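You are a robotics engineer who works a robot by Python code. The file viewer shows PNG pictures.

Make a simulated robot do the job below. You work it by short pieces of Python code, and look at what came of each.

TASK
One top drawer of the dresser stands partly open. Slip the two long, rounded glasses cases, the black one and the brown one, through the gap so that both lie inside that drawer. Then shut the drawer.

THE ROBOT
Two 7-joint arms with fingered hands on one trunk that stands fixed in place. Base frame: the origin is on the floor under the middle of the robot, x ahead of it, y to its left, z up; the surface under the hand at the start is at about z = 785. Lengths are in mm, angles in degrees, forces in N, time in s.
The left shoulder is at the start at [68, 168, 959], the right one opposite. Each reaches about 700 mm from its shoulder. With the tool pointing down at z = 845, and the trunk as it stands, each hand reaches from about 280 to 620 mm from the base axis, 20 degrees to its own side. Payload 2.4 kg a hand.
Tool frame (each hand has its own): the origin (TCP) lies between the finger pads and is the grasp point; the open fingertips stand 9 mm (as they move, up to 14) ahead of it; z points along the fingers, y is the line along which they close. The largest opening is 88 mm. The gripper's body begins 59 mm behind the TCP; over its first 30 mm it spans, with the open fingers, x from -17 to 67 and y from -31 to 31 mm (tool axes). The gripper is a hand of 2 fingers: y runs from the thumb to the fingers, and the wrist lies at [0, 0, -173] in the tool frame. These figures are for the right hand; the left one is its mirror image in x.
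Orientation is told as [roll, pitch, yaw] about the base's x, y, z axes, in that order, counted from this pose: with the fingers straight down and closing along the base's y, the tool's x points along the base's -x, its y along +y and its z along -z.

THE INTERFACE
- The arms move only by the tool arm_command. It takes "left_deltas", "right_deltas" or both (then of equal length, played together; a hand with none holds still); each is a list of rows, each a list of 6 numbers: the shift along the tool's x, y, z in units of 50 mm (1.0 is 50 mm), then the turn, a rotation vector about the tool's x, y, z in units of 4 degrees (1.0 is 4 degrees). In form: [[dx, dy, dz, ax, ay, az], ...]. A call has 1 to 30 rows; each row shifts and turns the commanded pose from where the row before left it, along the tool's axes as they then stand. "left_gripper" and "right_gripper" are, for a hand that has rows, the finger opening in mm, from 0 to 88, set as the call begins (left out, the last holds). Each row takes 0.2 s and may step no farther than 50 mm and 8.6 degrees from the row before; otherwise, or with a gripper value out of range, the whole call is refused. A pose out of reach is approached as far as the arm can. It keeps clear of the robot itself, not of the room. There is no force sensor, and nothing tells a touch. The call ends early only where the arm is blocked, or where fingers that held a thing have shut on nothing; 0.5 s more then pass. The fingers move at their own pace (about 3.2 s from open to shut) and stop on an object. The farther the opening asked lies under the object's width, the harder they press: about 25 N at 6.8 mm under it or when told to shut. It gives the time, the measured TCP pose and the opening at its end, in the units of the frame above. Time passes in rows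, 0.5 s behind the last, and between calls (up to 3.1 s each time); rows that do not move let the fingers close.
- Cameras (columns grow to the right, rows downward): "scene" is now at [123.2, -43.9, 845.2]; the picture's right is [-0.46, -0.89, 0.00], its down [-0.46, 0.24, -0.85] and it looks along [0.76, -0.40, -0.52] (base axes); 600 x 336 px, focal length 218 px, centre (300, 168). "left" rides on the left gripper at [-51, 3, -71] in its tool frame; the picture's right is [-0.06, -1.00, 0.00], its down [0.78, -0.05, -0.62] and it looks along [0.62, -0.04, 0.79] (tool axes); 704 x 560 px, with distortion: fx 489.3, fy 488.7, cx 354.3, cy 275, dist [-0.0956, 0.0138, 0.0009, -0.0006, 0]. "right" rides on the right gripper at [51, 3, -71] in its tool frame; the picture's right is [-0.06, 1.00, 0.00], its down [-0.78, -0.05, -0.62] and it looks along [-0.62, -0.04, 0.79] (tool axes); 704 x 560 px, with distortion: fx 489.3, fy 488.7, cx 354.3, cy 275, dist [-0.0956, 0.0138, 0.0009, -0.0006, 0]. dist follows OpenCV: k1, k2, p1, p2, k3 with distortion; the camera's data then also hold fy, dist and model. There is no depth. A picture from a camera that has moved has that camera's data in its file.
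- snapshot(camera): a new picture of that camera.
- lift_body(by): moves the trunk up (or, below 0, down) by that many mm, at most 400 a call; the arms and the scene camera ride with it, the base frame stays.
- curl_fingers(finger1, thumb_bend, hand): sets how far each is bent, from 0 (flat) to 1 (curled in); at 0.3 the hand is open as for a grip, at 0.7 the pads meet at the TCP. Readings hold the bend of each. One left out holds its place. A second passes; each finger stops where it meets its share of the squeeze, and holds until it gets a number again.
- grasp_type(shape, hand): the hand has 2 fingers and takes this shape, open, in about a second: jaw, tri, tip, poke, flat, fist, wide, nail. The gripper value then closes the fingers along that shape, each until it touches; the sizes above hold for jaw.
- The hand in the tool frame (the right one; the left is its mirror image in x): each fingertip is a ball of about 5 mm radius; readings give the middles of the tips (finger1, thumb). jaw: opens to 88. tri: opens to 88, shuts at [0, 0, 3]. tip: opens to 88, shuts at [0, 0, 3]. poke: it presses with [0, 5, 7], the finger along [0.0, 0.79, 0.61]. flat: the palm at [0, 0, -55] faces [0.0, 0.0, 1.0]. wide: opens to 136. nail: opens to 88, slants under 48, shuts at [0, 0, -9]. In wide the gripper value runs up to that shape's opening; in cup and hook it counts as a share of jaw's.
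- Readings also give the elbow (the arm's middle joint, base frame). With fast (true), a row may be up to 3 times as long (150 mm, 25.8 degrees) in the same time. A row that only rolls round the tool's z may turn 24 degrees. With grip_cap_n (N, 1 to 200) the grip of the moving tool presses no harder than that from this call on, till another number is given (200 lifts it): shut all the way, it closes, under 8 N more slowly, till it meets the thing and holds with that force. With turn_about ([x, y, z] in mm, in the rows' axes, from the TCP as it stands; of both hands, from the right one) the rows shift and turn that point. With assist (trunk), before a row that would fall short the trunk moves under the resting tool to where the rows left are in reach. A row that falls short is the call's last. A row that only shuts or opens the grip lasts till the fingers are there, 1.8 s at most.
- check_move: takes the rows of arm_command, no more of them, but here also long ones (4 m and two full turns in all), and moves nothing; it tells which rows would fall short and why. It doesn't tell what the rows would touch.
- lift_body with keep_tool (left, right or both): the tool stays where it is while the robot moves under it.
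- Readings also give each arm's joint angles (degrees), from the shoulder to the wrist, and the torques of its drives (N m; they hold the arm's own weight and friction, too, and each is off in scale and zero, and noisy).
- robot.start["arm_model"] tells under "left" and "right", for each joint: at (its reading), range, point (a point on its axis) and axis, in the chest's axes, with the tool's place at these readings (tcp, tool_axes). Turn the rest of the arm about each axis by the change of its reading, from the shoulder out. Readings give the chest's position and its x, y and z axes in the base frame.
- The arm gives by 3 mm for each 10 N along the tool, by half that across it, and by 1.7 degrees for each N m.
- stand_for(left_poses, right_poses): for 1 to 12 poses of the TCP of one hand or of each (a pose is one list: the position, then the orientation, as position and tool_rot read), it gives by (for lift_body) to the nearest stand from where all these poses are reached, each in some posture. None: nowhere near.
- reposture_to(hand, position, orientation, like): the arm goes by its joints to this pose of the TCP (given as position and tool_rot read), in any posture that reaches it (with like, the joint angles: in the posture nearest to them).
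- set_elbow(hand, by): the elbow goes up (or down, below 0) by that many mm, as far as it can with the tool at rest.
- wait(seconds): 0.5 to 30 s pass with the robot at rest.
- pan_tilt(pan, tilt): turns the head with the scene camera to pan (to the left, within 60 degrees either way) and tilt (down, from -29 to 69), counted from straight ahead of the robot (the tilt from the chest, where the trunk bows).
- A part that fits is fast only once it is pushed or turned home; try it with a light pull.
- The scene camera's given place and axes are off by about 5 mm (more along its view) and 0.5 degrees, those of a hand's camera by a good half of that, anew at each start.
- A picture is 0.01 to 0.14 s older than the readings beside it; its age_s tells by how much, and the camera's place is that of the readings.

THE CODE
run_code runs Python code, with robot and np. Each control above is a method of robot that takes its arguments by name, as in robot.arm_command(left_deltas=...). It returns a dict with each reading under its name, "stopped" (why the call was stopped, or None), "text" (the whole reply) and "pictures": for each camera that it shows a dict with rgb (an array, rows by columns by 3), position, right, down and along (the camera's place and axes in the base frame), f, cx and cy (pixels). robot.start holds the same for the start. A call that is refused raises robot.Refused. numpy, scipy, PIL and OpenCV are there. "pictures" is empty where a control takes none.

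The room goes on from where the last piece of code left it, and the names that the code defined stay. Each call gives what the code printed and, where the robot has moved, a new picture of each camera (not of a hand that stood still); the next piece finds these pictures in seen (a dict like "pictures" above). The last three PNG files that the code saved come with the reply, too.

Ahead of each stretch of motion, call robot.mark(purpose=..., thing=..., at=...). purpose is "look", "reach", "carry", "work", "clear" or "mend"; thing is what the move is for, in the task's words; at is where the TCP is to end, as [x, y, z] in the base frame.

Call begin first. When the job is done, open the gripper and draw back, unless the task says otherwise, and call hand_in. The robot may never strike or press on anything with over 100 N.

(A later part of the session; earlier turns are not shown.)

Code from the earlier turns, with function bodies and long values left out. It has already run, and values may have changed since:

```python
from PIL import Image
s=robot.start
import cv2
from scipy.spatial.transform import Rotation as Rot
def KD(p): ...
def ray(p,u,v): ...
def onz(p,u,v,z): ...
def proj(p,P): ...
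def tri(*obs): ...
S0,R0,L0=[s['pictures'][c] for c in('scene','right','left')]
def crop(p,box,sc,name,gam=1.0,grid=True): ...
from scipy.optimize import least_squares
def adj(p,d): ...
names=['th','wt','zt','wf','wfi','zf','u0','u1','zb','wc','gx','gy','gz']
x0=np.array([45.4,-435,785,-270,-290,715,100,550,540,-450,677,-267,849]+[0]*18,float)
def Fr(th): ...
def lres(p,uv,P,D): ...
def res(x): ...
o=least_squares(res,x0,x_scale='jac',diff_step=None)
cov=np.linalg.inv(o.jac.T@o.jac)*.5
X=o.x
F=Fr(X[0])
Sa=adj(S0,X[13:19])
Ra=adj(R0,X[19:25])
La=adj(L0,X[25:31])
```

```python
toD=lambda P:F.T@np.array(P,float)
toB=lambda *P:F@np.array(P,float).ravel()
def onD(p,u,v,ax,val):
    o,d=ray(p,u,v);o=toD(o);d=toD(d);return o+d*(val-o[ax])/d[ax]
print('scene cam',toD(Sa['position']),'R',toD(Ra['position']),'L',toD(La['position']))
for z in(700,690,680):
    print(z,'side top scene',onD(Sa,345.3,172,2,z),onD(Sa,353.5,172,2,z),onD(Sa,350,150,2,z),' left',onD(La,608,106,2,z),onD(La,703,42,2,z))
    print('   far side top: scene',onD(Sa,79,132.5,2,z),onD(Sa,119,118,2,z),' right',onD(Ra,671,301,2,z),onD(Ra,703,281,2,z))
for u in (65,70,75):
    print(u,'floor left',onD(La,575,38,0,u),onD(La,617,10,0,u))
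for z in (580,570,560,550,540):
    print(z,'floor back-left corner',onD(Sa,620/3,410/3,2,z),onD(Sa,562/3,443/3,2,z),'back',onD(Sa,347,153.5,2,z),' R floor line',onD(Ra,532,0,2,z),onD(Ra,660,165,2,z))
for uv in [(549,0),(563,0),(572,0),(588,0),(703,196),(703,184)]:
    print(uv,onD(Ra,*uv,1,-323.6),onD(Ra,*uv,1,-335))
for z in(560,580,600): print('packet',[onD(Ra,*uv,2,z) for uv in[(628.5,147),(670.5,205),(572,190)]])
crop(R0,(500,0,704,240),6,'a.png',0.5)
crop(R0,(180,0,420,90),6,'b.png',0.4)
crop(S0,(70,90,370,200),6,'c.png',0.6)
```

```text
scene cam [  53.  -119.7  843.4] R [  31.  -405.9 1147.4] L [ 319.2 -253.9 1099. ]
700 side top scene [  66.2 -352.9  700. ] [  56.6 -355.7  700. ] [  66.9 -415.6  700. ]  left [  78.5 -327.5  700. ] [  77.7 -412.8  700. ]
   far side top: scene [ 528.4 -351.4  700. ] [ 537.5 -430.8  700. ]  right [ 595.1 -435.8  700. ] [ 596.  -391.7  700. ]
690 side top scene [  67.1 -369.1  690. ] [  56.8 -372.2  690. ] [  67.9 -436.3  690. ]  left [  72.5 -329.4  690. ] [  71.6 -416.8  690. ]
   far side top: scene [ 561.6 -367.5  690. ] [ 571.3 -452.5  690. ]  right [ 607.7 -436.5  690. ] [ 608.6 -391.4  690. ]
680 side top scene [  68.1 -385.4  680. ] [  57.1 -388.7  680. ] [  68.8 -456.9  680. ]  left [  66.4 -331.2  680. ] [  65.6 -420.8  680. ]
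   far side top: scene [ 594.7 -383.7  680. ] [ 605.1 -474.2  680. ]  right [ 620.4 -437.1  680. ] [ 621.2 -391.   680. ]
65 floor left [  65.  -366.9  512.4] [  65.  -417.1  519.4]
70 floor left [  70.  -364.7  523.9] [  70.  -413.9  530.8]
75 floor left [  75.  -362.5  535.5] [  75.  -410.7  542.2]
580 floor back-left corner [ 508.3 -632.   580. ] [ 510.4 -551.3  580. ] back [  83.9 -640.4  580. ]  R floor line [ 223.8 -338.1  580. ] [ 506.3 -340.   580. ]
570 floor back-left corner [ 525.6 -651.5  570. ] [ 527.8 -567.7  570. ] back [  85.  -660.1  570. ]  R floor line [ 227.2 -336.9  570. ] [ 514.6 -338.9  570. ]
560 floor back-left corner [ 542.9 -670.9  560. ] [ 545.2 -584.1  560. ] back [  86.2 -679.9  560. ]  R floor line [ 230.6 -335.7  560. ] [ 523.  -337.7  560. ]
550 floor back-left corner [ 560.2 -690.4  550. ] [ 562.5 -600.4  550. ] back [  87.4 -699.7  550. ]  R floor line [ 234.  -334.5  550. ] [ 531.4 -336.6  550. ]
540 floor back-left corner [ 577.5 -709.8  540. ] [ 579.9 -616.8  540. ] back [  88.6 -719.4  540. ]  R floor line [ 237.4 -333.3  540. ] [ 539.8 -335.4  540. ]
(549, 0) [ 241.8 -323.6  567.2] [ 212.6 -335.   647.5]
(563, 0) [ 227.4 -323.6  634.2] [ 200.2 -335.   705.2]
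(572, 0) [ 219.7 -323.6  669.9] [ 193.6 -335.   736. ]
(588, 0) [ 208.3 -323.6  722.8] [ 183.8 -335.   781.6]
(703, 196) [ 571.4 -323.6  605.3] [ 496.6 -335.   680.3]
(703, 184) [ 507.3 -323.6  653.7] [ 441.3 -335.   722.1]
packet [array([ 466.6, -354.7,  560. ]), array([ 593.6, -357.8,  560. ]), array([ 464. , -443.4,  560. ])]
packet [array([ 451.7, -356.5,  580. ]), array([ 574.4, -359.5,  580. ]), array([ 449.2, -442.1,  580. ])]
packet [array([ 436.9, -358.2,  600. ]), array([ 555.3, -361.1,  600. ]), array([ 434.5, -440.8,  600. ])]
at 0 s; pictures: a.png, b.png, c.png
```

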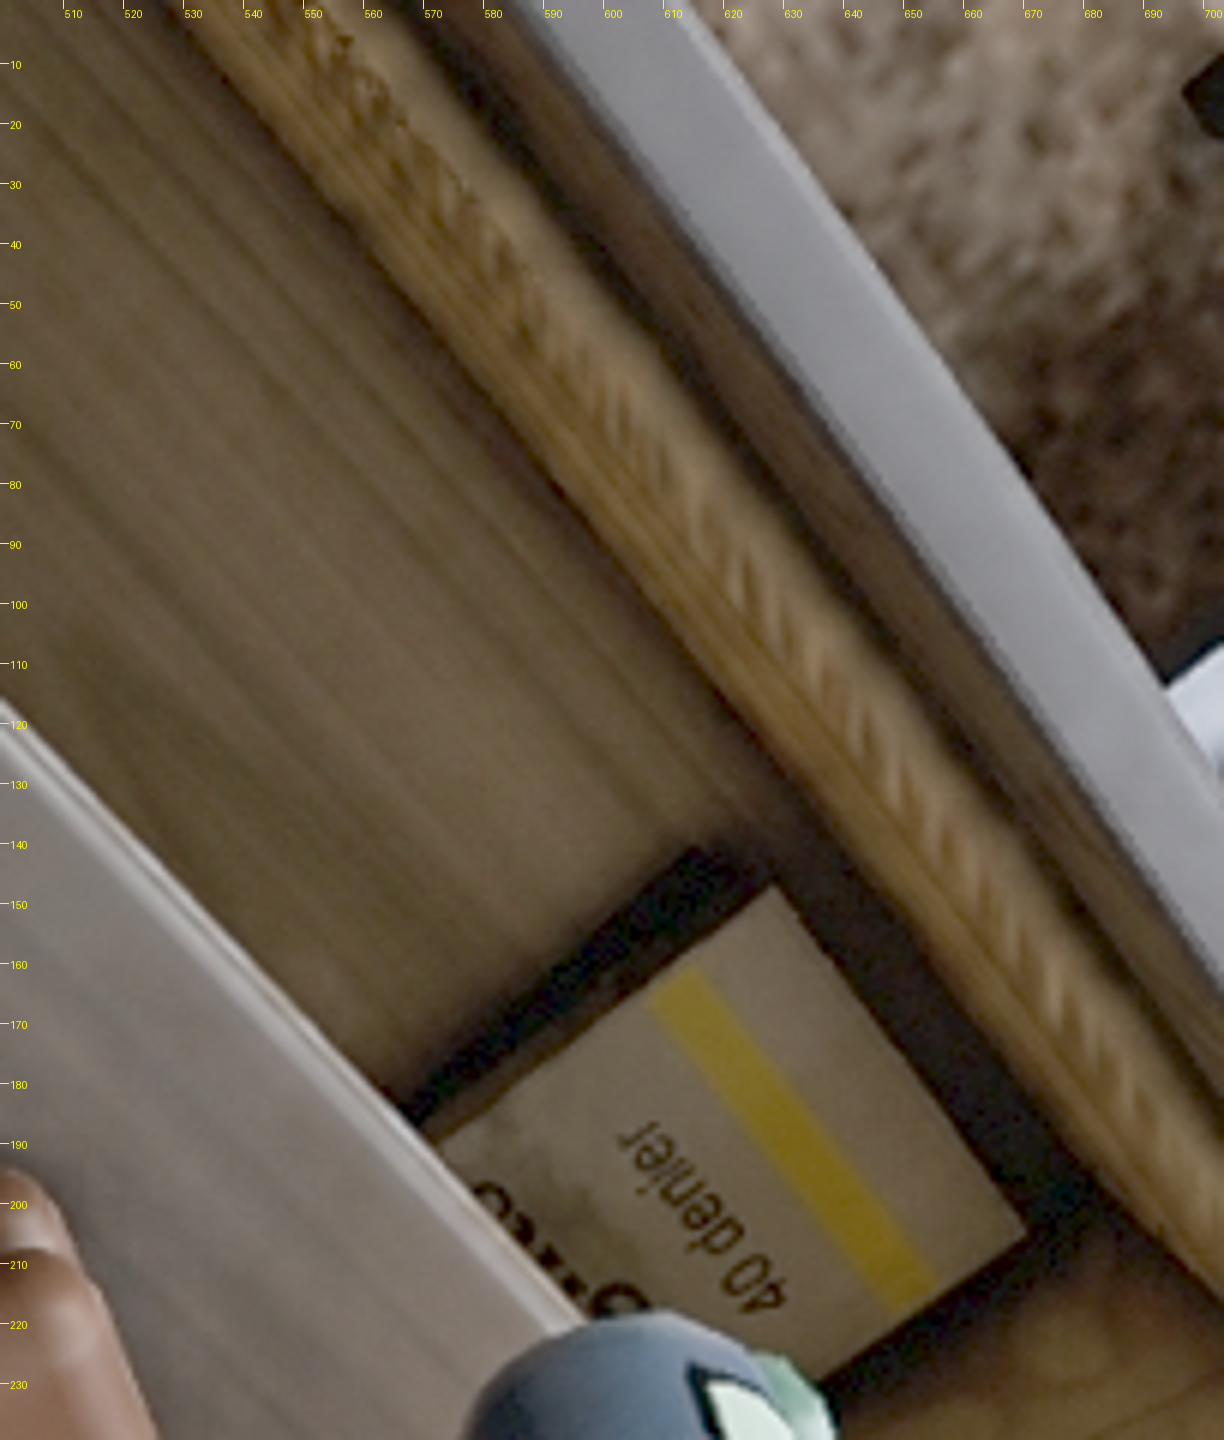

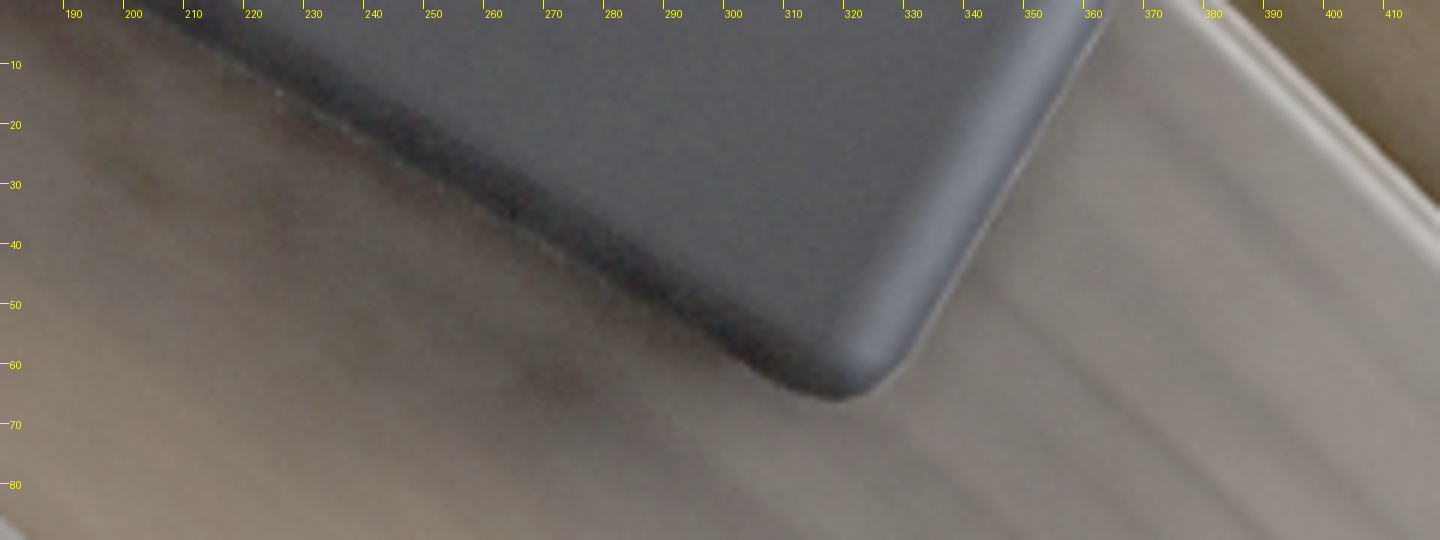

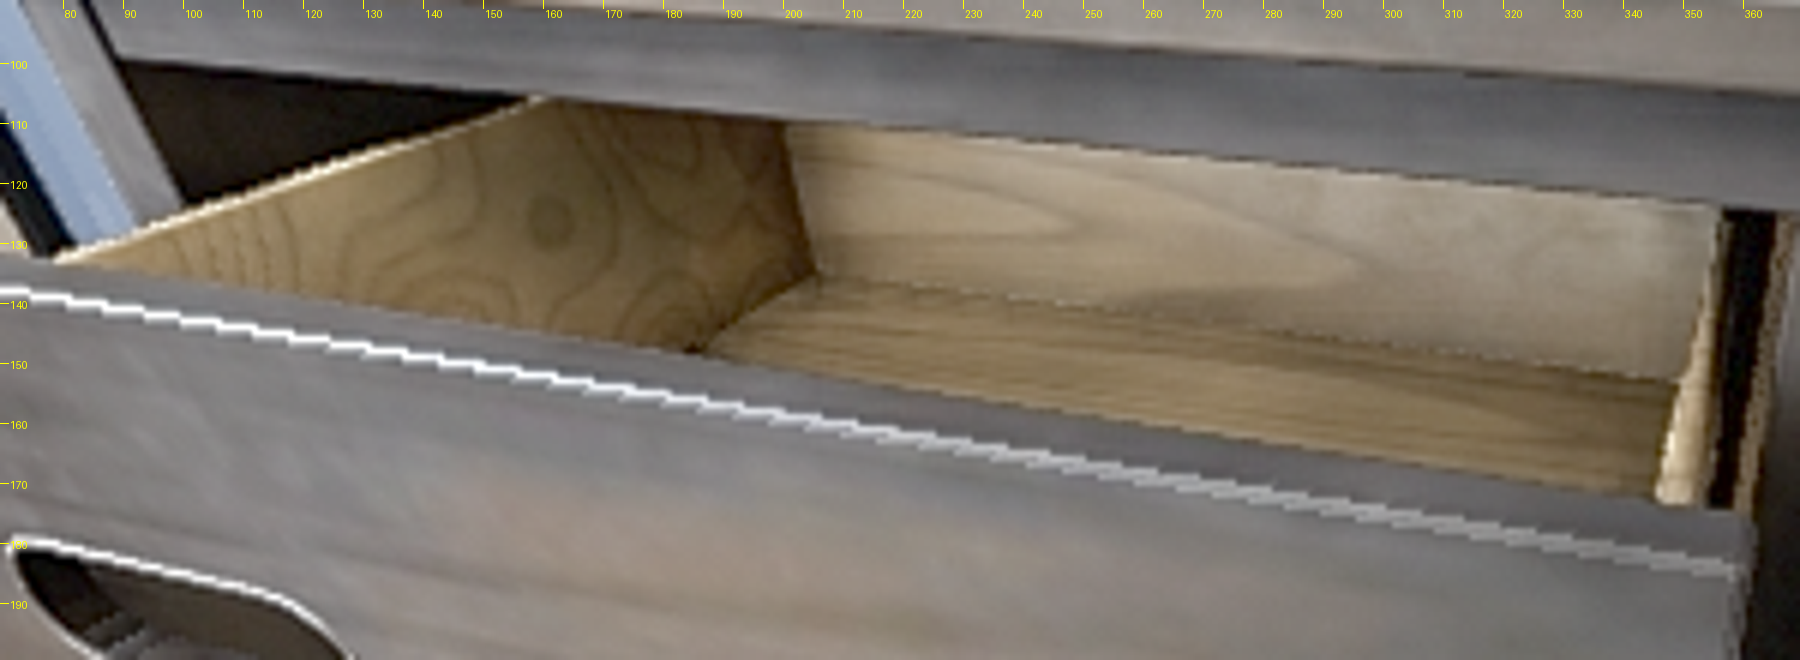

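```python
ZT=784.
def case_dist(p,uv,c,half):
    cx,cy,yaw,Lc,Wc,H,r=c
    o,d=ray(p,*uv); A=Fr(yaw)
    zc=ZT+H*(0.75 if half else 0.25)
    o=A.T@(o-[cx,cy,zc]); d=A.T@d
    t=-(o@d)+np.linspace(-120,120,2401)
    Q=np.abs(o+t[:,None]*d)-np.array([Lc/2-r,Wc/2-r,max(H/4-r,0)])
    return (np.linalg.norm(np.maximum(Q,0),axis=1)+np.minimum(Q.max(1),0)).min()-r
obs_br=[(Ra,(446,241),1),(Ra,(470,291),1),(Ra,(499,347),1),(Ra,(510,352.3),1),(Ra,(532,344.5),1),(Ra,(554,336),1),(Ra,(558.5,327),1),(Ra,(537,268),1),(Ra,(516,217),1),(Ra,(480,216.5),1),(Ra,(503,207.3),1),(Ra,(455,229),1),(Ra,(497,194.5),0),(Ra,(470,206),0),(Ra,(443,227),0),
(Sa,(195,51),1),(Sa,(268.7,54),1),(Sa,(220,45.5),1),(Sa,(255,46),1),(Sa,(197.5,64),0),(Sa,(270.3,66),0),(Sa,(220,71.5),0),(Sa,(246,75),0),(Sa,(262,73),0)]
f=lambda c:[case_dist(p,uv,c,h) for p,uv,h in obs_br]+[(c[6]-9)/2]
o=least_squares(f,[590,-145,25,150,60,42,9],diff_step=1e-4);print(o.x,o.fun);BR=o.x;print(toD([*BR[:2],0]))
obs_bk=[(Ra,(203,2),1),(Ra,(250,29.5),1),(Ra,(305,62),1),(Ra,(319,66.3),1),(Ra,(331,58),1),(Ra,(348,30),1),(Ra,(365,1),1),
(Sa,(358.3,58),1),(Sa,(356.3,74),0),(Sa,(494.3,57),1),(Sa,(486.3,77),0),(Sa,(380,49),1),(Sa,(460,48.5),1),(Sa,(370,86.5),0),(Sa,(420,87.3),0),(Sa,(470,88),0)]
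f=lambda c:[case_dist(p,uv,c,h) for p,uv,h in obs_bk]+[(c[6]-9)/2,(c[4]-62)/6]
o=least_squares(f,[345,-340,58,160,62,44,9],diff_step=1e-4);print(o.x,o.fun);BK=o.x;print(toD([*BK[:2],0]))
print('bin corners',[onD(Ra,u/2,v/2,2,784) for u,v in[(310,135),(748,515)]], [onD(Ra,u/2,v/2,2,900) for u,v in[(160,232),(755,680),(25,440),(580,803)]])
print('bin top tri',tri((Sa,289,5),(Ra,378,345)))
print('books',tri((Sa,410/3,217/3),(Ra,1340/2,690/2)),onD(Sa,410/3,217/3,2,784),onD(Ra,1028/2,788/2,2,784),onD(Ra,1165/2,710/2,2,784))
print('red bottle',onD(Ra,457,345,2,784))
```

```text
[ 590.8 -146.6   24.9  154.6   59.1   44.3   10.4] [-0.4 -0.  -0.4  0.6  0.4  0.5  1.1  1.1  0.1  0.1  0.5 -1.2 -0.  -0.8
 -1.1 -1.5  0.6 -1.2 -0.3 -0.8  2.  -1.7 -1.6 -1.5  0.7]
[ 312.6 -522.4    0. ]
[ 331.  -335.5   55.1  154.    57.1   43.5   10.3] [-0.2  0.1  0.2 -0.3 -0.6 -0.   0.9 -0.1  0.  -0.   0.  -0.3  0.4 -0.6
 -0.8 -1.1  0.6 -0.8]
[  -4.6 -471.3    0. ]
bin corners [array([ -15.2, -570.7,  784. ]), array([ 220.3, -592.6,  784. ])] [array([ -19.9, -566.3,  900. ]), array([ 211.6, -585.4,  900. ]), array([ -27.4, -657.4,  900. ]), array([ 206.8, -684.6,  900. ])]
bin top tri (array([ 576.2, -263.6,  892.7]), [1.4, 1.4])
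books (array([693.5,  33.5, 793.8]), [17.7, 17.7]) [ 489.3 -466.5  784. ] [ 483.  -630.5  784. ] [ 487.2 -537.7  784. ]
red bottle [ 366.2 -619.3  784. ]
at 0 s; pictures: none, as the robot has not moved
```

```python
R0m=np.diag([-1.,1,-1])
def rpy2R(r): return Rot.from_euler('xyz',r,degrees=True).as_matrix()@R0m
def R2rpy(R): return Rot.from_matrix(R@R0m.T).as_euler('xyz',degrees=True)
AM=s['arm_model']
def fk(hand,q,st):
    m=AM[hand]; Rm=np.eye(3);t=np.zeros(3);pts=[];axs=[]
    for i in range(7):
        p=Rm@np.array(m['point'][i])+t; a=Rm@np.array(m['axis'][i]); a/=np.linalg.norm(a)
        pts.append(p);axs.append(a)
        Q=Rot.from_rotvec(a*np.radians(q[i]-m['at'][i])).as_matrix()
        Rm=Q@Rm; t=Q@(t-p)+p
    C=np.array(st['chest axes']).T; c=np.array(st['chest position'])
    return C@(Rm@np.array(m['tcp'])+t)+c, C@Rm@np.array(m['tool_axes']).T, np.array(pts)@C.T+c, np.array(axs)@C.T
for h in('right','left'):
    P,Rr,pts,axs=fk(h,s[h+'_joint angles'],s);print(P,R2rpy(Rr));print(pts);print(axs.round(2).tolist())
def delta(P0,Ra_,P1,Rb_):
    return list(Ra_.T@(np.array(P1)-P0)/50)+list(np.degrees(Rot.from_matrix(Ra_.T@Rb_).as_rotvec())/4)
def rows_of(P,R,poses):
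    out=[]
    for P1,R1 in poses:
        out.append([float(v) for v in delta(np.array(P,float),R,P1,R1)]);P,R=np.array(P1,float),R1
    return out
Pn=np.array(s['right_position']);Rn=rpy2R(s['right_tool_rot'])
ps=[([331,-335.5,900],rpy2R([0,0,55])),([331,-335.5,803],rpy2R([0,0,55])),([331,-335.5,840],rpy2R([0,0,55])),(toB(175,-378,840),rpy2R([0,0,45.2])),(toB(175,-380,700),rpy2R([0,0,45.2])),(toB(175,-385,555),rpy2R([0,0,45.2]))]
c=robot.check_move(right_deltas=rows_of(Pn,Rn,ps));print(c)
print(robot.stand_for(right_poses=[[*map(float,P),*map(float,R2rpy(R))] for P,R in ps]))
```

```text
[ 358.7 -269.1 1075.7] [-0.1 -0.   0.1]
[[  67.6 -104.2  959.6]
 [  67.6 -168.3  959.6]
 [  89.  -230.8 1006.7]
 [ 159.7 -361.8 1126.8]
 [ 226.9 -347.4 1175.9]
 [ 358.6 -268.9 1248.7]
 [ 358.6 -269.  1193.7]]
[[0.0, -1.0, 0.0], [0.91, 0.0, -0.41], [0.26, -0.77, 0.58], [-0.6, 0.34, 0.72], [0.78, 0.46, 0.43], [0.51, -0.86, 0.0], [0.0, -0.0, -1.0]]
[ 350.8   45.2 1030.8] [-0.1 -0.2  0. ]
[[  67.5  103.2  959.6]
 [  67.5  167.3  959.6]
 [ 132.8  201.7  993.4]
 [ 290.7  258.5 1085.1]
 [ 325.1  196.8 1131.5]
 [ 350.2   45.3 1203.8]
 [ 350.4   45.3 1148.8]]
[[0.0, -1.0, 0.0], [-0.46, -0.0, 0.89], [-0.8, -0.42, -0.42], [0.55, -0.28, -0.78], [-0.15, 0.89, -0.43], [-0.99, -0.17, -0.0], [-0.0, 0.0, 1.0]]
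{'stopped': None, 'text': 'every row is in reach\nright fingertips at the last pose, as now bent (base frame): [[362.0, -112.0, 551.0], [431.0, -181.0, 552.0]]', 'every row is in reach': '', 'right fingertips at the last pose, as now bent (base frame)': [[362.0, -112.0, 551.0], [431.0, -181.0, 552.0]], 'pictures': {}}
{'stopped': None, 'text': 'by: 0.0', 'by': 0.0, 'pictures': {}}
at 0 s; pictures: scene
```

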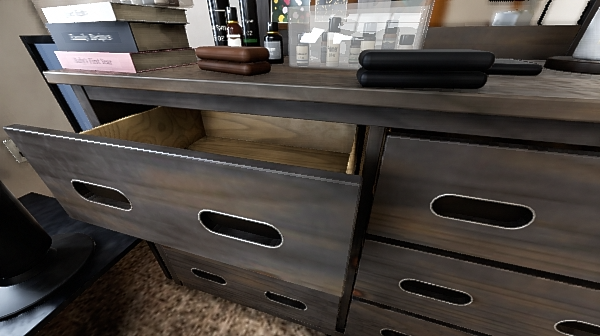

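```python
robot.mark(purpose="look",thing="width of the hand for the drawer's gap",at=[362.6,-269.7,1073.9])
r=robot.pan_tilt(pan=-20,tilt=-29)
print(r['text'])
S1=r['pictures'].get('scene') or robot.snapshot(camera='scene')['pictures']['scene']
crop(S1,(0,0,600,336),3,'a.png',0.8)
```

```text
clock: 1.1
left_position: [354.7, 44.8, 1028.0]
left_tool_rot: [0.0, 0.1, 0.0]
left_gripper_width: 88.1
left_shape: jaw
left_bend: [0.3, 0.3]
left_fingertips: [[0.6, 48.6, 2.7], [0.5, -50.5, 2.3]]
left_joint angles: [128.5, 25.0, -72.0, 94.7, 119.9, -115.1, 170.6]
left_joint torques: [7.14, -0.02, 1.95, -1.81, -0.07, 0.05, -0.03]
left_elbow: [292.7, 259.7, 1086.1]
right_position: [362.1, -269.7, 1074.1]
right_tool_rot: [0.1, 0.1, 0.0]
right_gripper_width: 88.1
right_shape: jaw
right_bend: [0.3, 0.3]
right_fingertips: [[0.1, 48.8, 3.3], [0.1, -49.0, 3.0]]
right_joint angles: [166.7, 50.5, -122.1, 84.4, 126.7, -115.4, -59.3]
right_joint torques: [5.75, -5.17, 3.21, -1.36, -0.01, -0.01, 0.05]
right_elbow: [160.7, -361.5, 1126.6]
trunk travel left (down, up): [-191.0, 659.0]
chest position: [51.6, -1.3, 962.9]
chest axes: [[0.9807, 0.0001, -0.1957], [0.0, 1.0, 0.0008], [0.1957, -0.0008, 0.9807]]
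head pan, tilt: [-20.0, 22.9]
cut short: leg 1
at 1 s; pictures: scene, a.png
```

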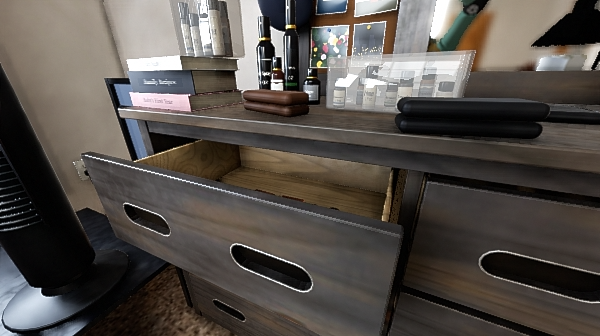

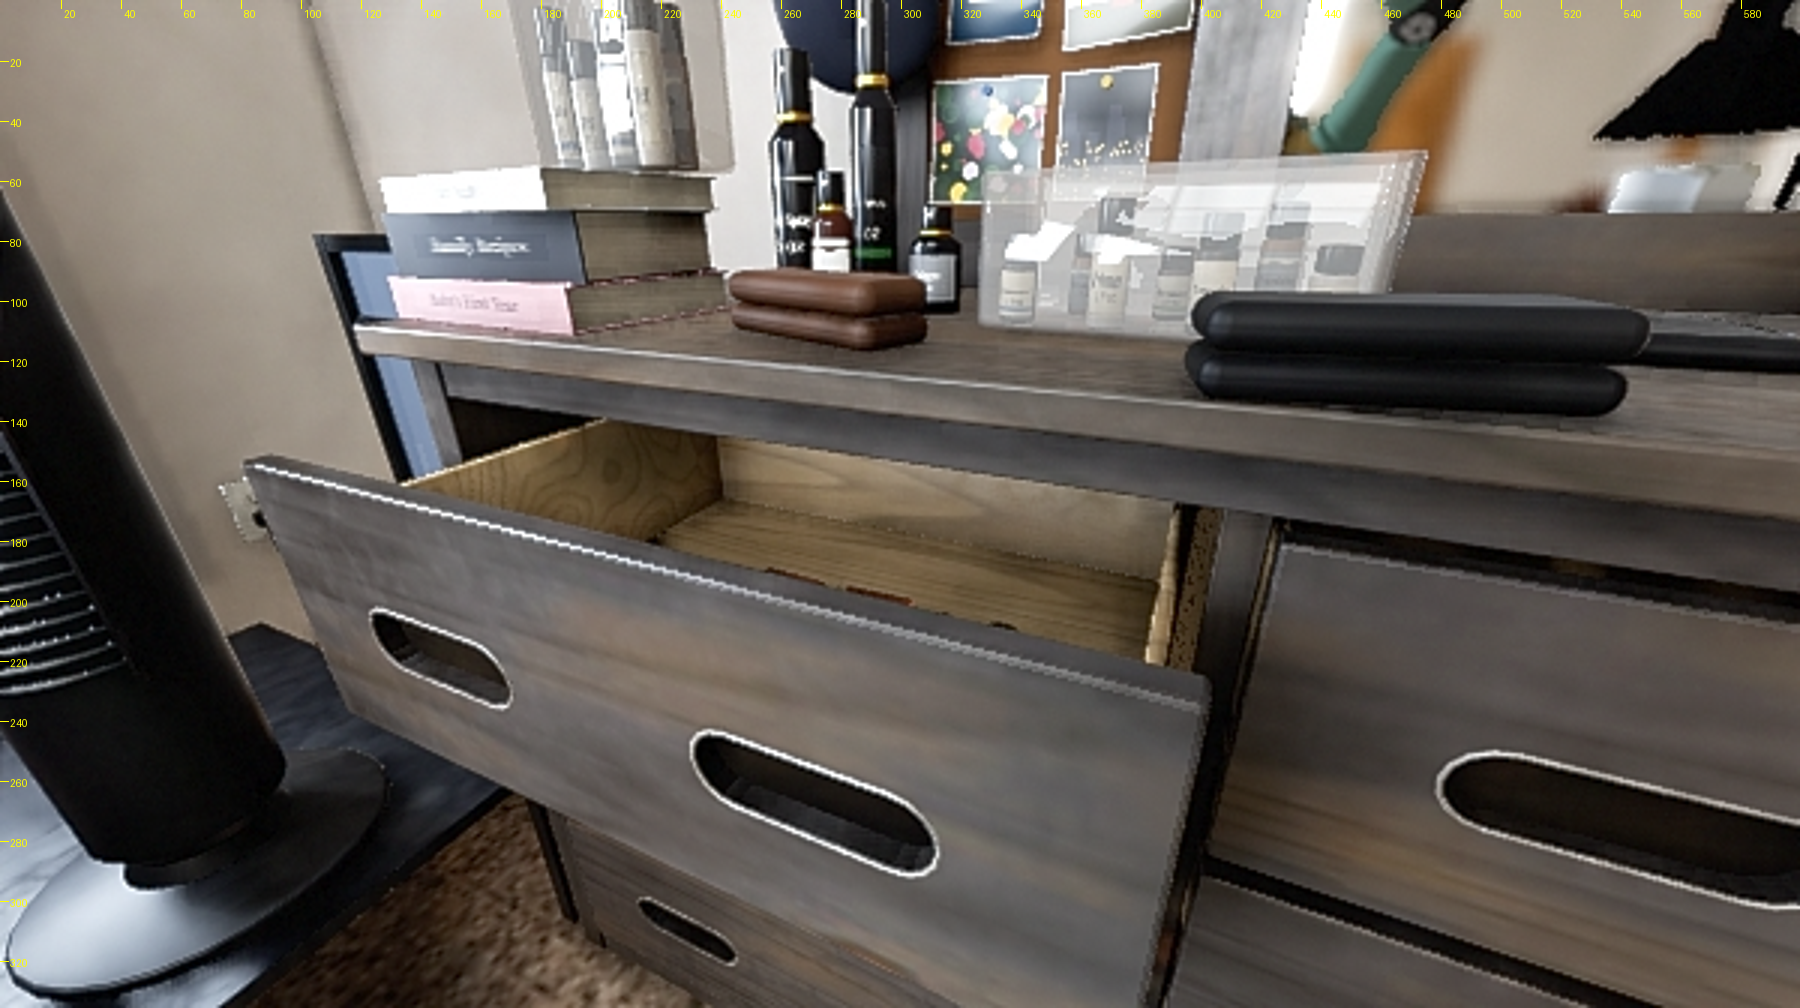

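```python
print({k:v for k,v in S1.items() if k!='rgb'})
L1=robot.snapshot(camera='left')['pictures']['left']
crop(L1,(150,260,650,560),3,'a.png',0.8)
crop(S1,(200,150,410,240),8,'b.png',0.7)
crop(S1,(420,0,520,70),12,'c.png',0.8)
st=r
```

```text
{'position': array([131. , -33.4, 858.7]), 'right': array([-0.3, -0.9,  0. ]), 'down': array([-0.4,  0.1, -0.9]), 'along': array([ 0.9, -0.3, -0.4]), 'f': 218.5, 'cx': 300.0, 'cy': 168.0, 'age_s': 0.125}
at 1 s; pictures: a.png, b.png, c.png
```

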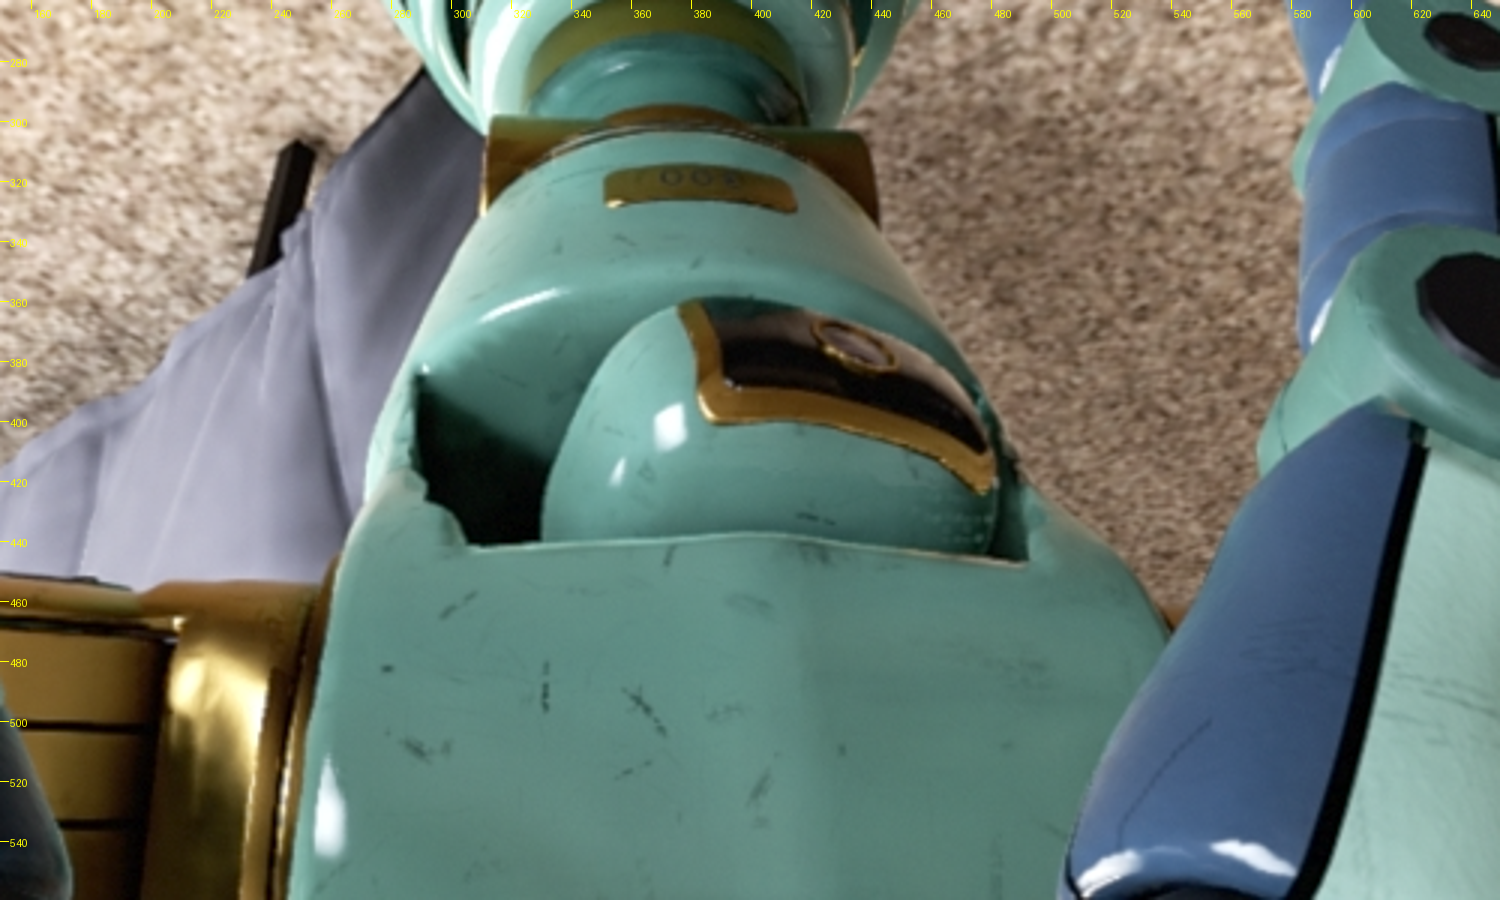

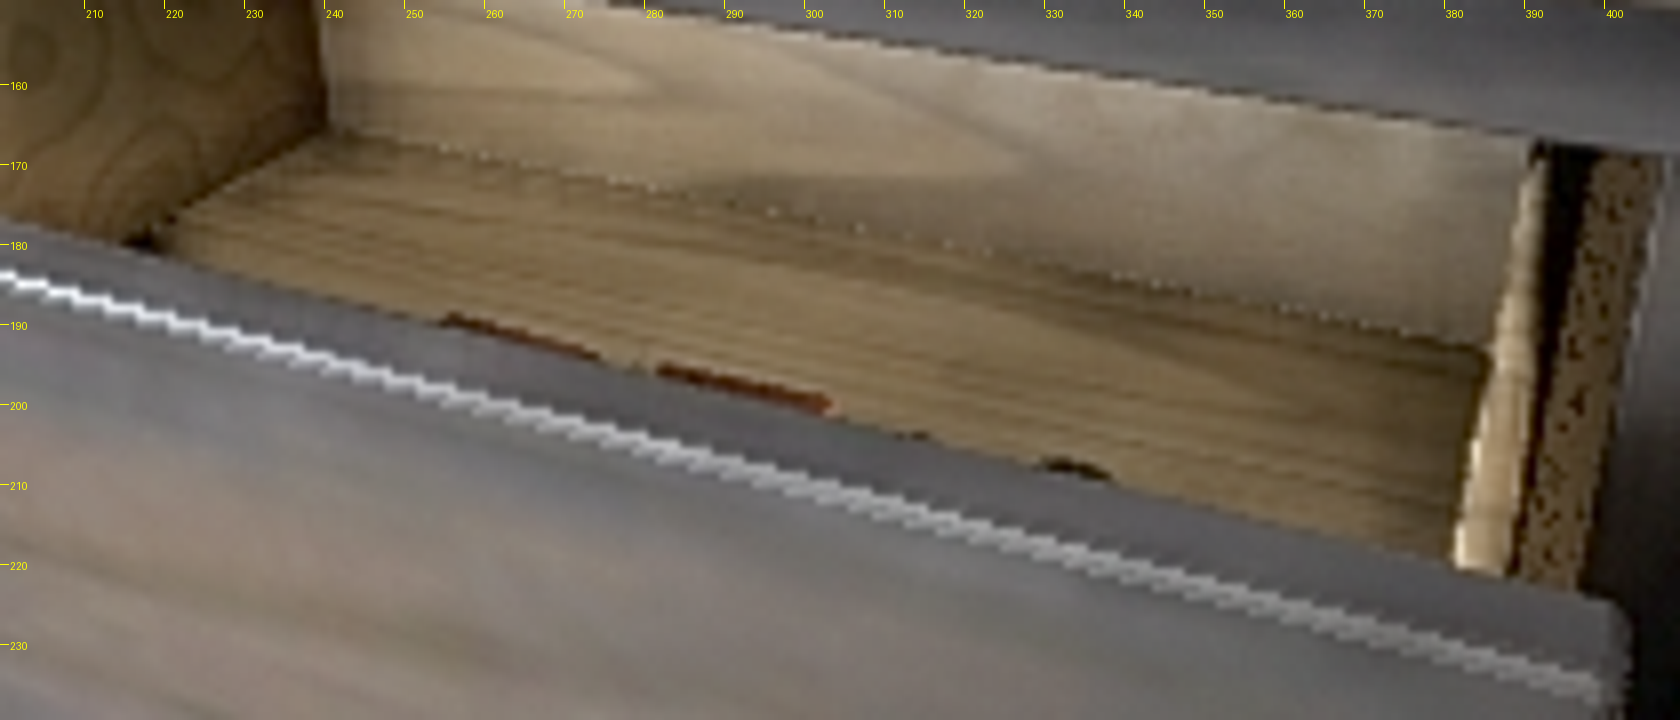

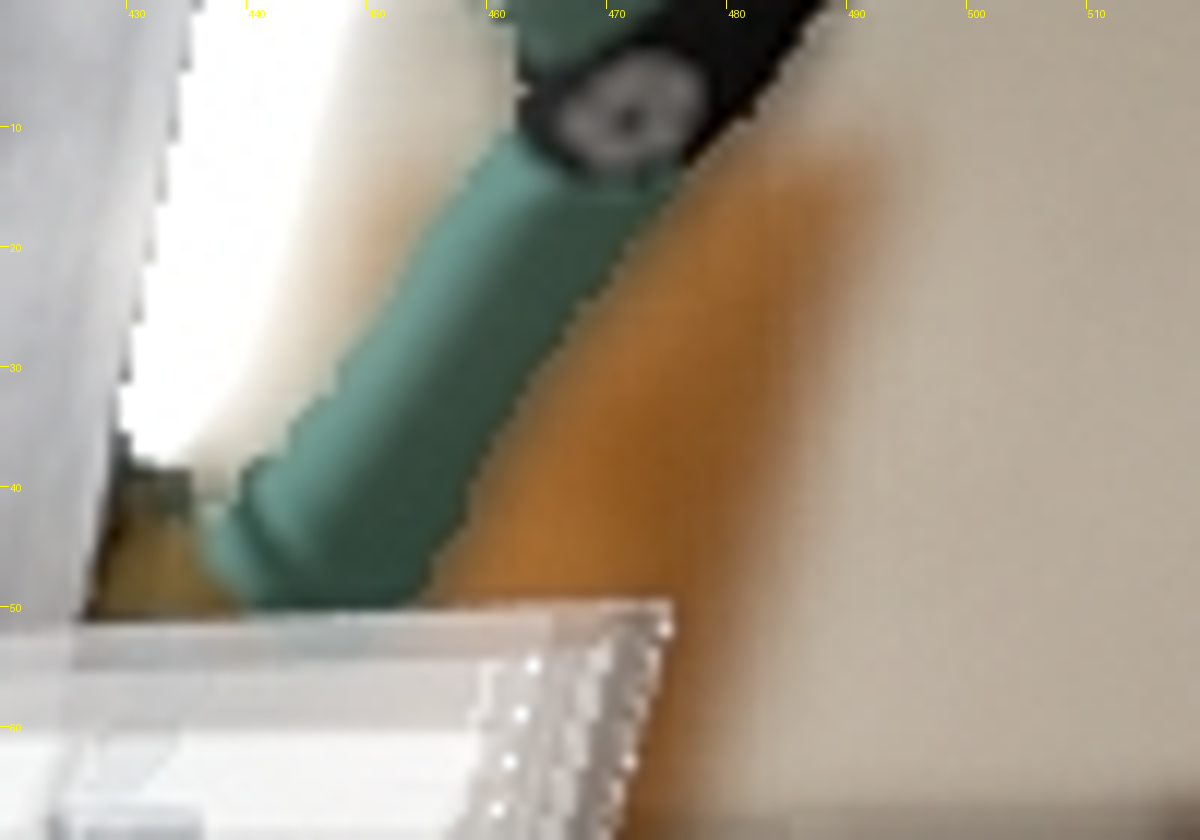

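```python
camT=dict(R0);camT.update(position=np.array([51,3,-71.]),right=Rn.T@R0['right'],down=Rn.T@R0['down'],along=Rn.T@R0['along'])
for nm,uv,xx in[('distal',(630,270),11),('mid',(643,369),13),('tip',(607,219),0),('thumb distal',(72,297),11),('thumb mid',(62,390),15),('knuckle out',(664,278),11),('mid out',(689,378),13),('th mid out',(18,410),15),('th dist out',(40,310),11)]:
    o_,d_=ray(camT,*uv);print(nm,o_+d_*(xx-o_[0])/d_[0])
def ik(hand,P,R,q0,st,elz=None):
    lo,hi=np.array(AM[hand]['range']).T
    def f(q):
        p,Rr,pts,_=fk(hand,q,st)
        e=list(p-P)+list(300*Rot.from_matrix(Rr@R.T).as_rotvec())
        e+=[pts[3][2]-elz] if elz is not None else list((q-q0)*1e-2)
        return e
    o=least_squares(f,np.clip(q0,lo+.1,hi-.1),bounds=(lo,hi));return o.x,np.linalg.norm(o.fun[:6])
def circle(P,R,st,hand='right'):
    _,_,pts,_=fk(hand,st[hand+'_joint angles'],st);Sh=pts[1];a=np.linalg.norm(pts[3]-pts[1]);b=np.linalg.norm(pts[5]-pts[3])
    Wr=np.array(P)-173*R[:,2];D=np.linalg.norm(Wr-Sh);n=(Wr-Sh)/D
    print(' wrist',toD(Wr),'dist',round(D),'of',round(a+b))
    if D>a+b: return
    x=(a*a-b*b+D*D)/2/D;h=np.sqrt(a*a-x*x);up=np.array([0,0,1.])-n*n[2];up/=np.linalg.norm(up);sd=np.cross(n,up)*(1 if hand=='right' else -1)
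    for ph in(0,20,40,60,80,100,120):
        E=Sh+n*x+h*(np.cos(np.radians(ph))*up+np.sin(np.radians(ph))*sd)
        L=np.array([toD(Wr+(E-Wr)*t) for t in np.linspace(0,1,50)])
        dtop=np.hypot(np.maximum(L[:,1]+430,0),np.maximum(np.maximum(L[:,2]-784,760-L[:,2]),0)).min()
        dfr=np.sqrt(np.maximum(np.maximum(-324-L[:,1],L[:,1]+307),0)**2+np.maximum(L[:,2]-716,0)**2+np.maximum(47-L[:,0],0)**2).min()
        print('  ',ph,toD(E),'top',round(dtop),'front',round(dfr),'wristbend',round(np.degrees(np.arccos((Wr-E)@R[:,2]/b))))
for nm,P,R in[('black',[331,-335.5,803],rpy2R([0,0,55])),('put1',toB(175,-385,551),rpy2R([0,0,45.2])),('brown',[591,-147,803],rpy2R([0,-20,25])),('put2',toB(345,-385,551),rpy2R([0,-20,45.2]))]:
    print(nm,R[:,2].round(2).tolist());circle(P,R,st)
```

```text
distal [ 11.   36.7 -22. ]
mid [ 13.   29.4 -40.1]
tip [ 0.  48.5  7.3]
thumb distal [ 11.  -38.  -22.2]
thumb mid [ 15.  -28.2 -41.5]
knuckle out [ 11.   40.4 -24. ]
mid out [ 13.   33.5 -41.6]
th mid out [ 15.  -31.7 -43.9]
th dist out [ 11.  -41.5 -24.6]
black [0.0, 0.0, -1.0]
 wrist [  -4.5 -471.3  976. ] dist 312 of 523
   0 [ -36.8 -325.1 1177.6] top 192 front 303 wristbend 37
   20 [-106.5 -341.2 1165. ] top 192 front 303 wristbend 41
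   40 [-167.5 -356.6 1128.7] top 192 front 303 wristbend 53
   60 [-212.5 -369.5 1073.2] top 192 front 303 wristbend 67
   80 [-236.  -378.4 1005. ] top 192 front 303 wristbend 83
   100 [-235.2 -382.1  932.4] top 156 front 299 wristbend 100
   120 [-210.1 -380.2  864.2] top 94 front 275 wristbend 116
put1 [0.0, 0.0, -1.0]
 wrist [ 175. -385.  724.] dist 405 of 523
   0 [ 131.7 -346.7  968.3] top 50 front 62 wristbend 13
   20 [  90.  -385.2  960.2] top 45 front 62 wristbend 20
   40 [  44.5 -411.3  936.9] top 37 front 62 wristbend 32
   60 [   1.  -422.   901.2] top 32 front 62 wristbend 45
   80 [ -35.5 -415.9  857.3] top 30 front 62 wristbend 58
   100 [ -60.5 -393.7  810.7] top 39 front 62 wristbend 70
   120 [ -71.  -358.3  766.8] top 57 front 56 wristbend 80
brown [0.31, 0.14, -0.94]
 wrist [ 256.9 -502.4  965.6] dist 470 of 523
   0 [  99.7 -341.7 1077.4] top 182 front 307 wristbend 46
   20 [  71.7 -369.2 1070.5] top 182 front 307 wristbend 46
   40 [  47.2 -393.5 1050.6] top 182 front 307 wristbend 50
   60 [  29.2 -411.7 1020.1] top 182 front 306 wristbend 57
   80 [  19.8 -421.5  982.6] top 182 front 285 wristbend 66
   100 [  20.2 -421.9  942.8] top 159 front 248 wristbend 75
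   120 [  30.2 -412.7  905.4] top 123 front 210 wristbend 84
put2 [0.24, 0.24, -0.94]
 wrist [ 285.8 -385.   713.6] dist 486 of 523
   0 [ 157.  -306.3  914.2] top 59 front 56 wristbend 22
   20 [ 137.3 -333.   909.2] top 55 front 58 wristbend 21
   40 [ 114.9 -353.4  894.7] top 52 front 60 wristbend 24
   60 [  92.5 -365.   872.6] top 50 front 60 wristbend 31
   80 [  72.9 -366.4  845.4] top 51 front 60 wristbend 38
   100 [  58.4 -357.6  816.4] top 55 front 58 wristbend 46
   120 [  50.8 -339.5  789.3] top 62 front 51 wristbend 53
at 1 s; pictures: none, as the robot has not moved
```

```python
from scipy.spatial.transform import Slerp
from scipy.ndimage import gaussian_filter1d
CMD={h:(np.array(st[h+'_position']),rpy2R(st[h+'_tool_rot'])) for h in('left','right')}
def plan(hand,wps,step=32,astep=6,blend=20,start=None,ease=True):
    P0,Ra_=start or CMD[hand]
    Ps=np.array([P0]+[np.array(p,float) for p,_ in wps]);Rs=Rot.from_matrix([Ra_]+[R for _,R in wps])
    seg=[max(np.linalg.norm(Ps[i+1]-Ps[i]),np.degrees((Rs[i].inv()*Rs[i+1]).magnitude())*step/astep,1e-3) for i in range(len(wps))]
    T=np.r_[0,np.cumsum(seg)];N=max(int(T[-1]),20);t=np.linspace(0,T[-1],N)
    D=np.stack([np.interp(t,T,Ps[:,k]) for k in range(3)],1)
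    V=(Rs[0].inv()*Slerp(T,Rs)(t)).as_rotvec();D=np.hstack([D,V])
    if blend and len(wps)>1:
        E=np.vstack([2*D[0]-D[:0:-1],D,2*D[-1]-D[-2::-1]]);D=gaussian_filter1d(E,blend,axis=0,mode='nearest')[N-1:2*N-1]
    n=max(int(np.ceil(T[-1]/step+(1.9 if ease else 0))),2)
    w=np.array([min(1,(i+1)/3,(n-i)/3) if ease else 1 for i in range(n)]);tt=np.cumsum(w)/w.sum()*T[-1]
    Q=np.stack([np.interp(tt,t,D[:,k]) for k in range(6)],1)
    return [(q[:3],Ra_@Rot.from_rotvec(q[3:]).as_matrix()) for q in Q]
LOG=[]
def show(r,hand):
    print('t',r['clock'],'stopped',r['stopped'],'pos',r[hand+'_position'],'D',toD(r[hand+'_position']),'rot',r[hand+'_tool_rot'],'err',np.array(r[hand+'_position'])-CMD[hand][0])
    print(' grip',r[hand+'_gripper_width'],r[hand+'_fingertips'],'elbowD',toD(r[hand+'_elbow']),'chest',r['chest position'])
    print(' q',r[hand+'_joint angles'],'tau',r[hand+'_joint torques'])
    for k in r:
        if k not in s and k!='text': print(' !!',k,r[k])
def go(hand,poses,grip=None,**kw):
    global st
    a={hand+'_deltas':rows_of(*CMD[hand],poses)}
    if grip is not None:a[hand+'_gripper']=grip
    r=robot.arm_command(**a,**kw);CMD[hand]=poses[-1];st=r;LOG.append(r);show(r,hand);return r
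def chk(hand,poses):
    print(robot.check_move(**{hand+'_deltas':rows_of(*CMD[hand],poses)})['text'])
robot.mark(purpose="reach",thing="black glasses case",at=[331,-335.5,809])
ps=plan('right',[([331,-335.5,930],rpy2R([0,0,53])),([331,-335.5,880],rpy2R([0,0,55]))]);print(len(ps))
r=go('right',ps,grip=82)
```

```text
13
t 4.6 stopped None pos [330.6, -336.3, 880.3] D [  -5.4 -471.6  880.3] rot [0.0, 0.0, 55.1] err [-0.4 -0.8  0.3]
 grip 81.4 [[-0.4, 46.3, 4.1], [0.4, -45.8, 2.4]] elbowD [-233.6 -385.3  985.4] chest [51.4, -1.7, 963.1]
 q [146.1, 85.8, -116.0, 116.1, 101.2, -105.4, -114.0] tau [4.45, -5.86, 3.87, -0.17, 0.02, -0.07, 0.07]
 !! right joints allow a turn about the tool's z of [280.0, -50.0]
at 5 s; pictures: scene, right
```

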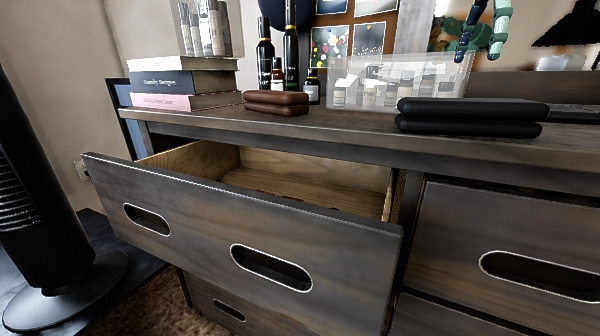

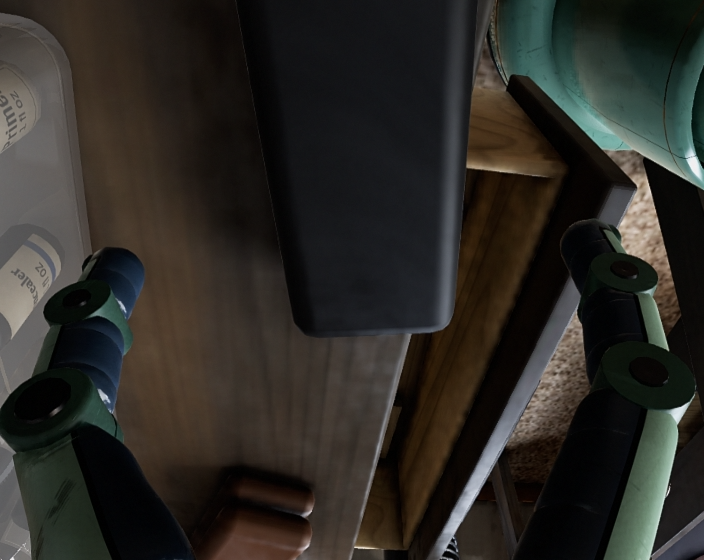

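```python
R2=seen['right'];S2=seen['scene']
from PIL import ImageDraw
def overlay(p,lines,name,sc=2,gam=0.6,box=None):
    a=(255*(p['rgb']/255.)**gam).astype(np.uint8);im=Image.fromarray(a)
    box=box or (0,0,im.width,im.height);im=im.crop(box);im=im.resize((im.width*sc,im.height*sc),Image.BICUBIC);d=ImageDraw.Draw(im)
    for A,B,col in lines:
        P=np.linspace(A,B,60);Q=P-p['position'];z=Q@p['along'];ok=z>0.55*np.linalg.norm(Q,axis=1)
        if ok.sum()>1:
            uv=(proj(p,P[ok])-box[:2]+.5)*sc;d.line([tuple(x) for x in uv],fill=col)
    for x in range((box[0]//20+1)*20,box[2],20):
        Xx=(x-box[0]+.5)*sc; d.line([(Xx,0),(Xx,8)],fill='yellow'); d.text((Xx+2,8),str(x),fill='yellow')
    for y in range((box[1]//20+1)*20,box[3],20):
        Y=(y-box[1]+.5)*sc; d.line([(0,Y),(8,Y)],fill='yellow'); d.text((10,Y-4),str(y),fill='yellow')
    im.save(name)
def dlines(sh=0,zfl=532):
    L=[(toB(-300,-430,784),toB(700,-430,784),'red')]
    for w in(-306.8,-323.6):L+=[(toB(47,w+sh,716),toB(626,w+sh,716),'lime'),(toB(47,w+sh,716),toB(47,w+sh,515),'lime')]
    for z,c in((680,'cyan'),(zfl,'magenta')):
        L+=[(toB(72,-335+sh,z),toB(600,-335+sh,z),c),(toB(72,-335+sh,z),toB(72,-730+sh,z),c),(toB(600,-335+sh,z),toB(600,-730+sh,z),c)]
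    return L
def clines(c,z0=784):
    A=Fr(c[2]);pp=[np.array([c[0],c[1],z0+.75*c[5]])+A@[a*c[3]/2,b*c[4]/2,0] for a,b in[(1,1),(1,-1),(-1,-1),(-1,1)]]
    return [(pp[i],pp[(i+1)%4],'yellow') for i in range(4)]
R2a=adj(R2,X[19:25])
obs2=obs_bk+[(R2a,uv,1) for uv in[(237,5),(266,180),(294,322),(330,337),(420,333.5),(453,315),(466,160),(476,10)]]
f=lambda c:[case_dist(p,uv,c,h) for p,uv,h in obs2]+[(c[6]-9)/2]
o=least_squares(f,BK,diff_step=1e-4);print(o.x,o.fun);BK2=o.x
overlay(R2a,dlines()+clines(BK2)+clines(BR),'a.png',gam=.5)
crop(S2,(380,0,580,150),7,'b.png',.7)
print(proj(adj(S2,X[13:19]),[np.array(st['right_position'])+rpy2R(st['right_tool_rot'])@t for t in st['right_fingertips']]))
```

```text
[ 328.2 -330.    54.1  149.    62.4   44.6   10. ] [ 2.4  2.1  1.6  0.6 -0.7 -0.5 -0.7  0.1  0.2 -0.2  0.2 -1.3 -0.5 -1.9
 -2.3 -2.8 -2.3 -2.4 -2.2  1.5  1.3  1.7  0.3 -0.5  0.5]
[[499.2  53.4]
 [463.   57.8]]
at 5 s; pictures: a.png, b.png
```

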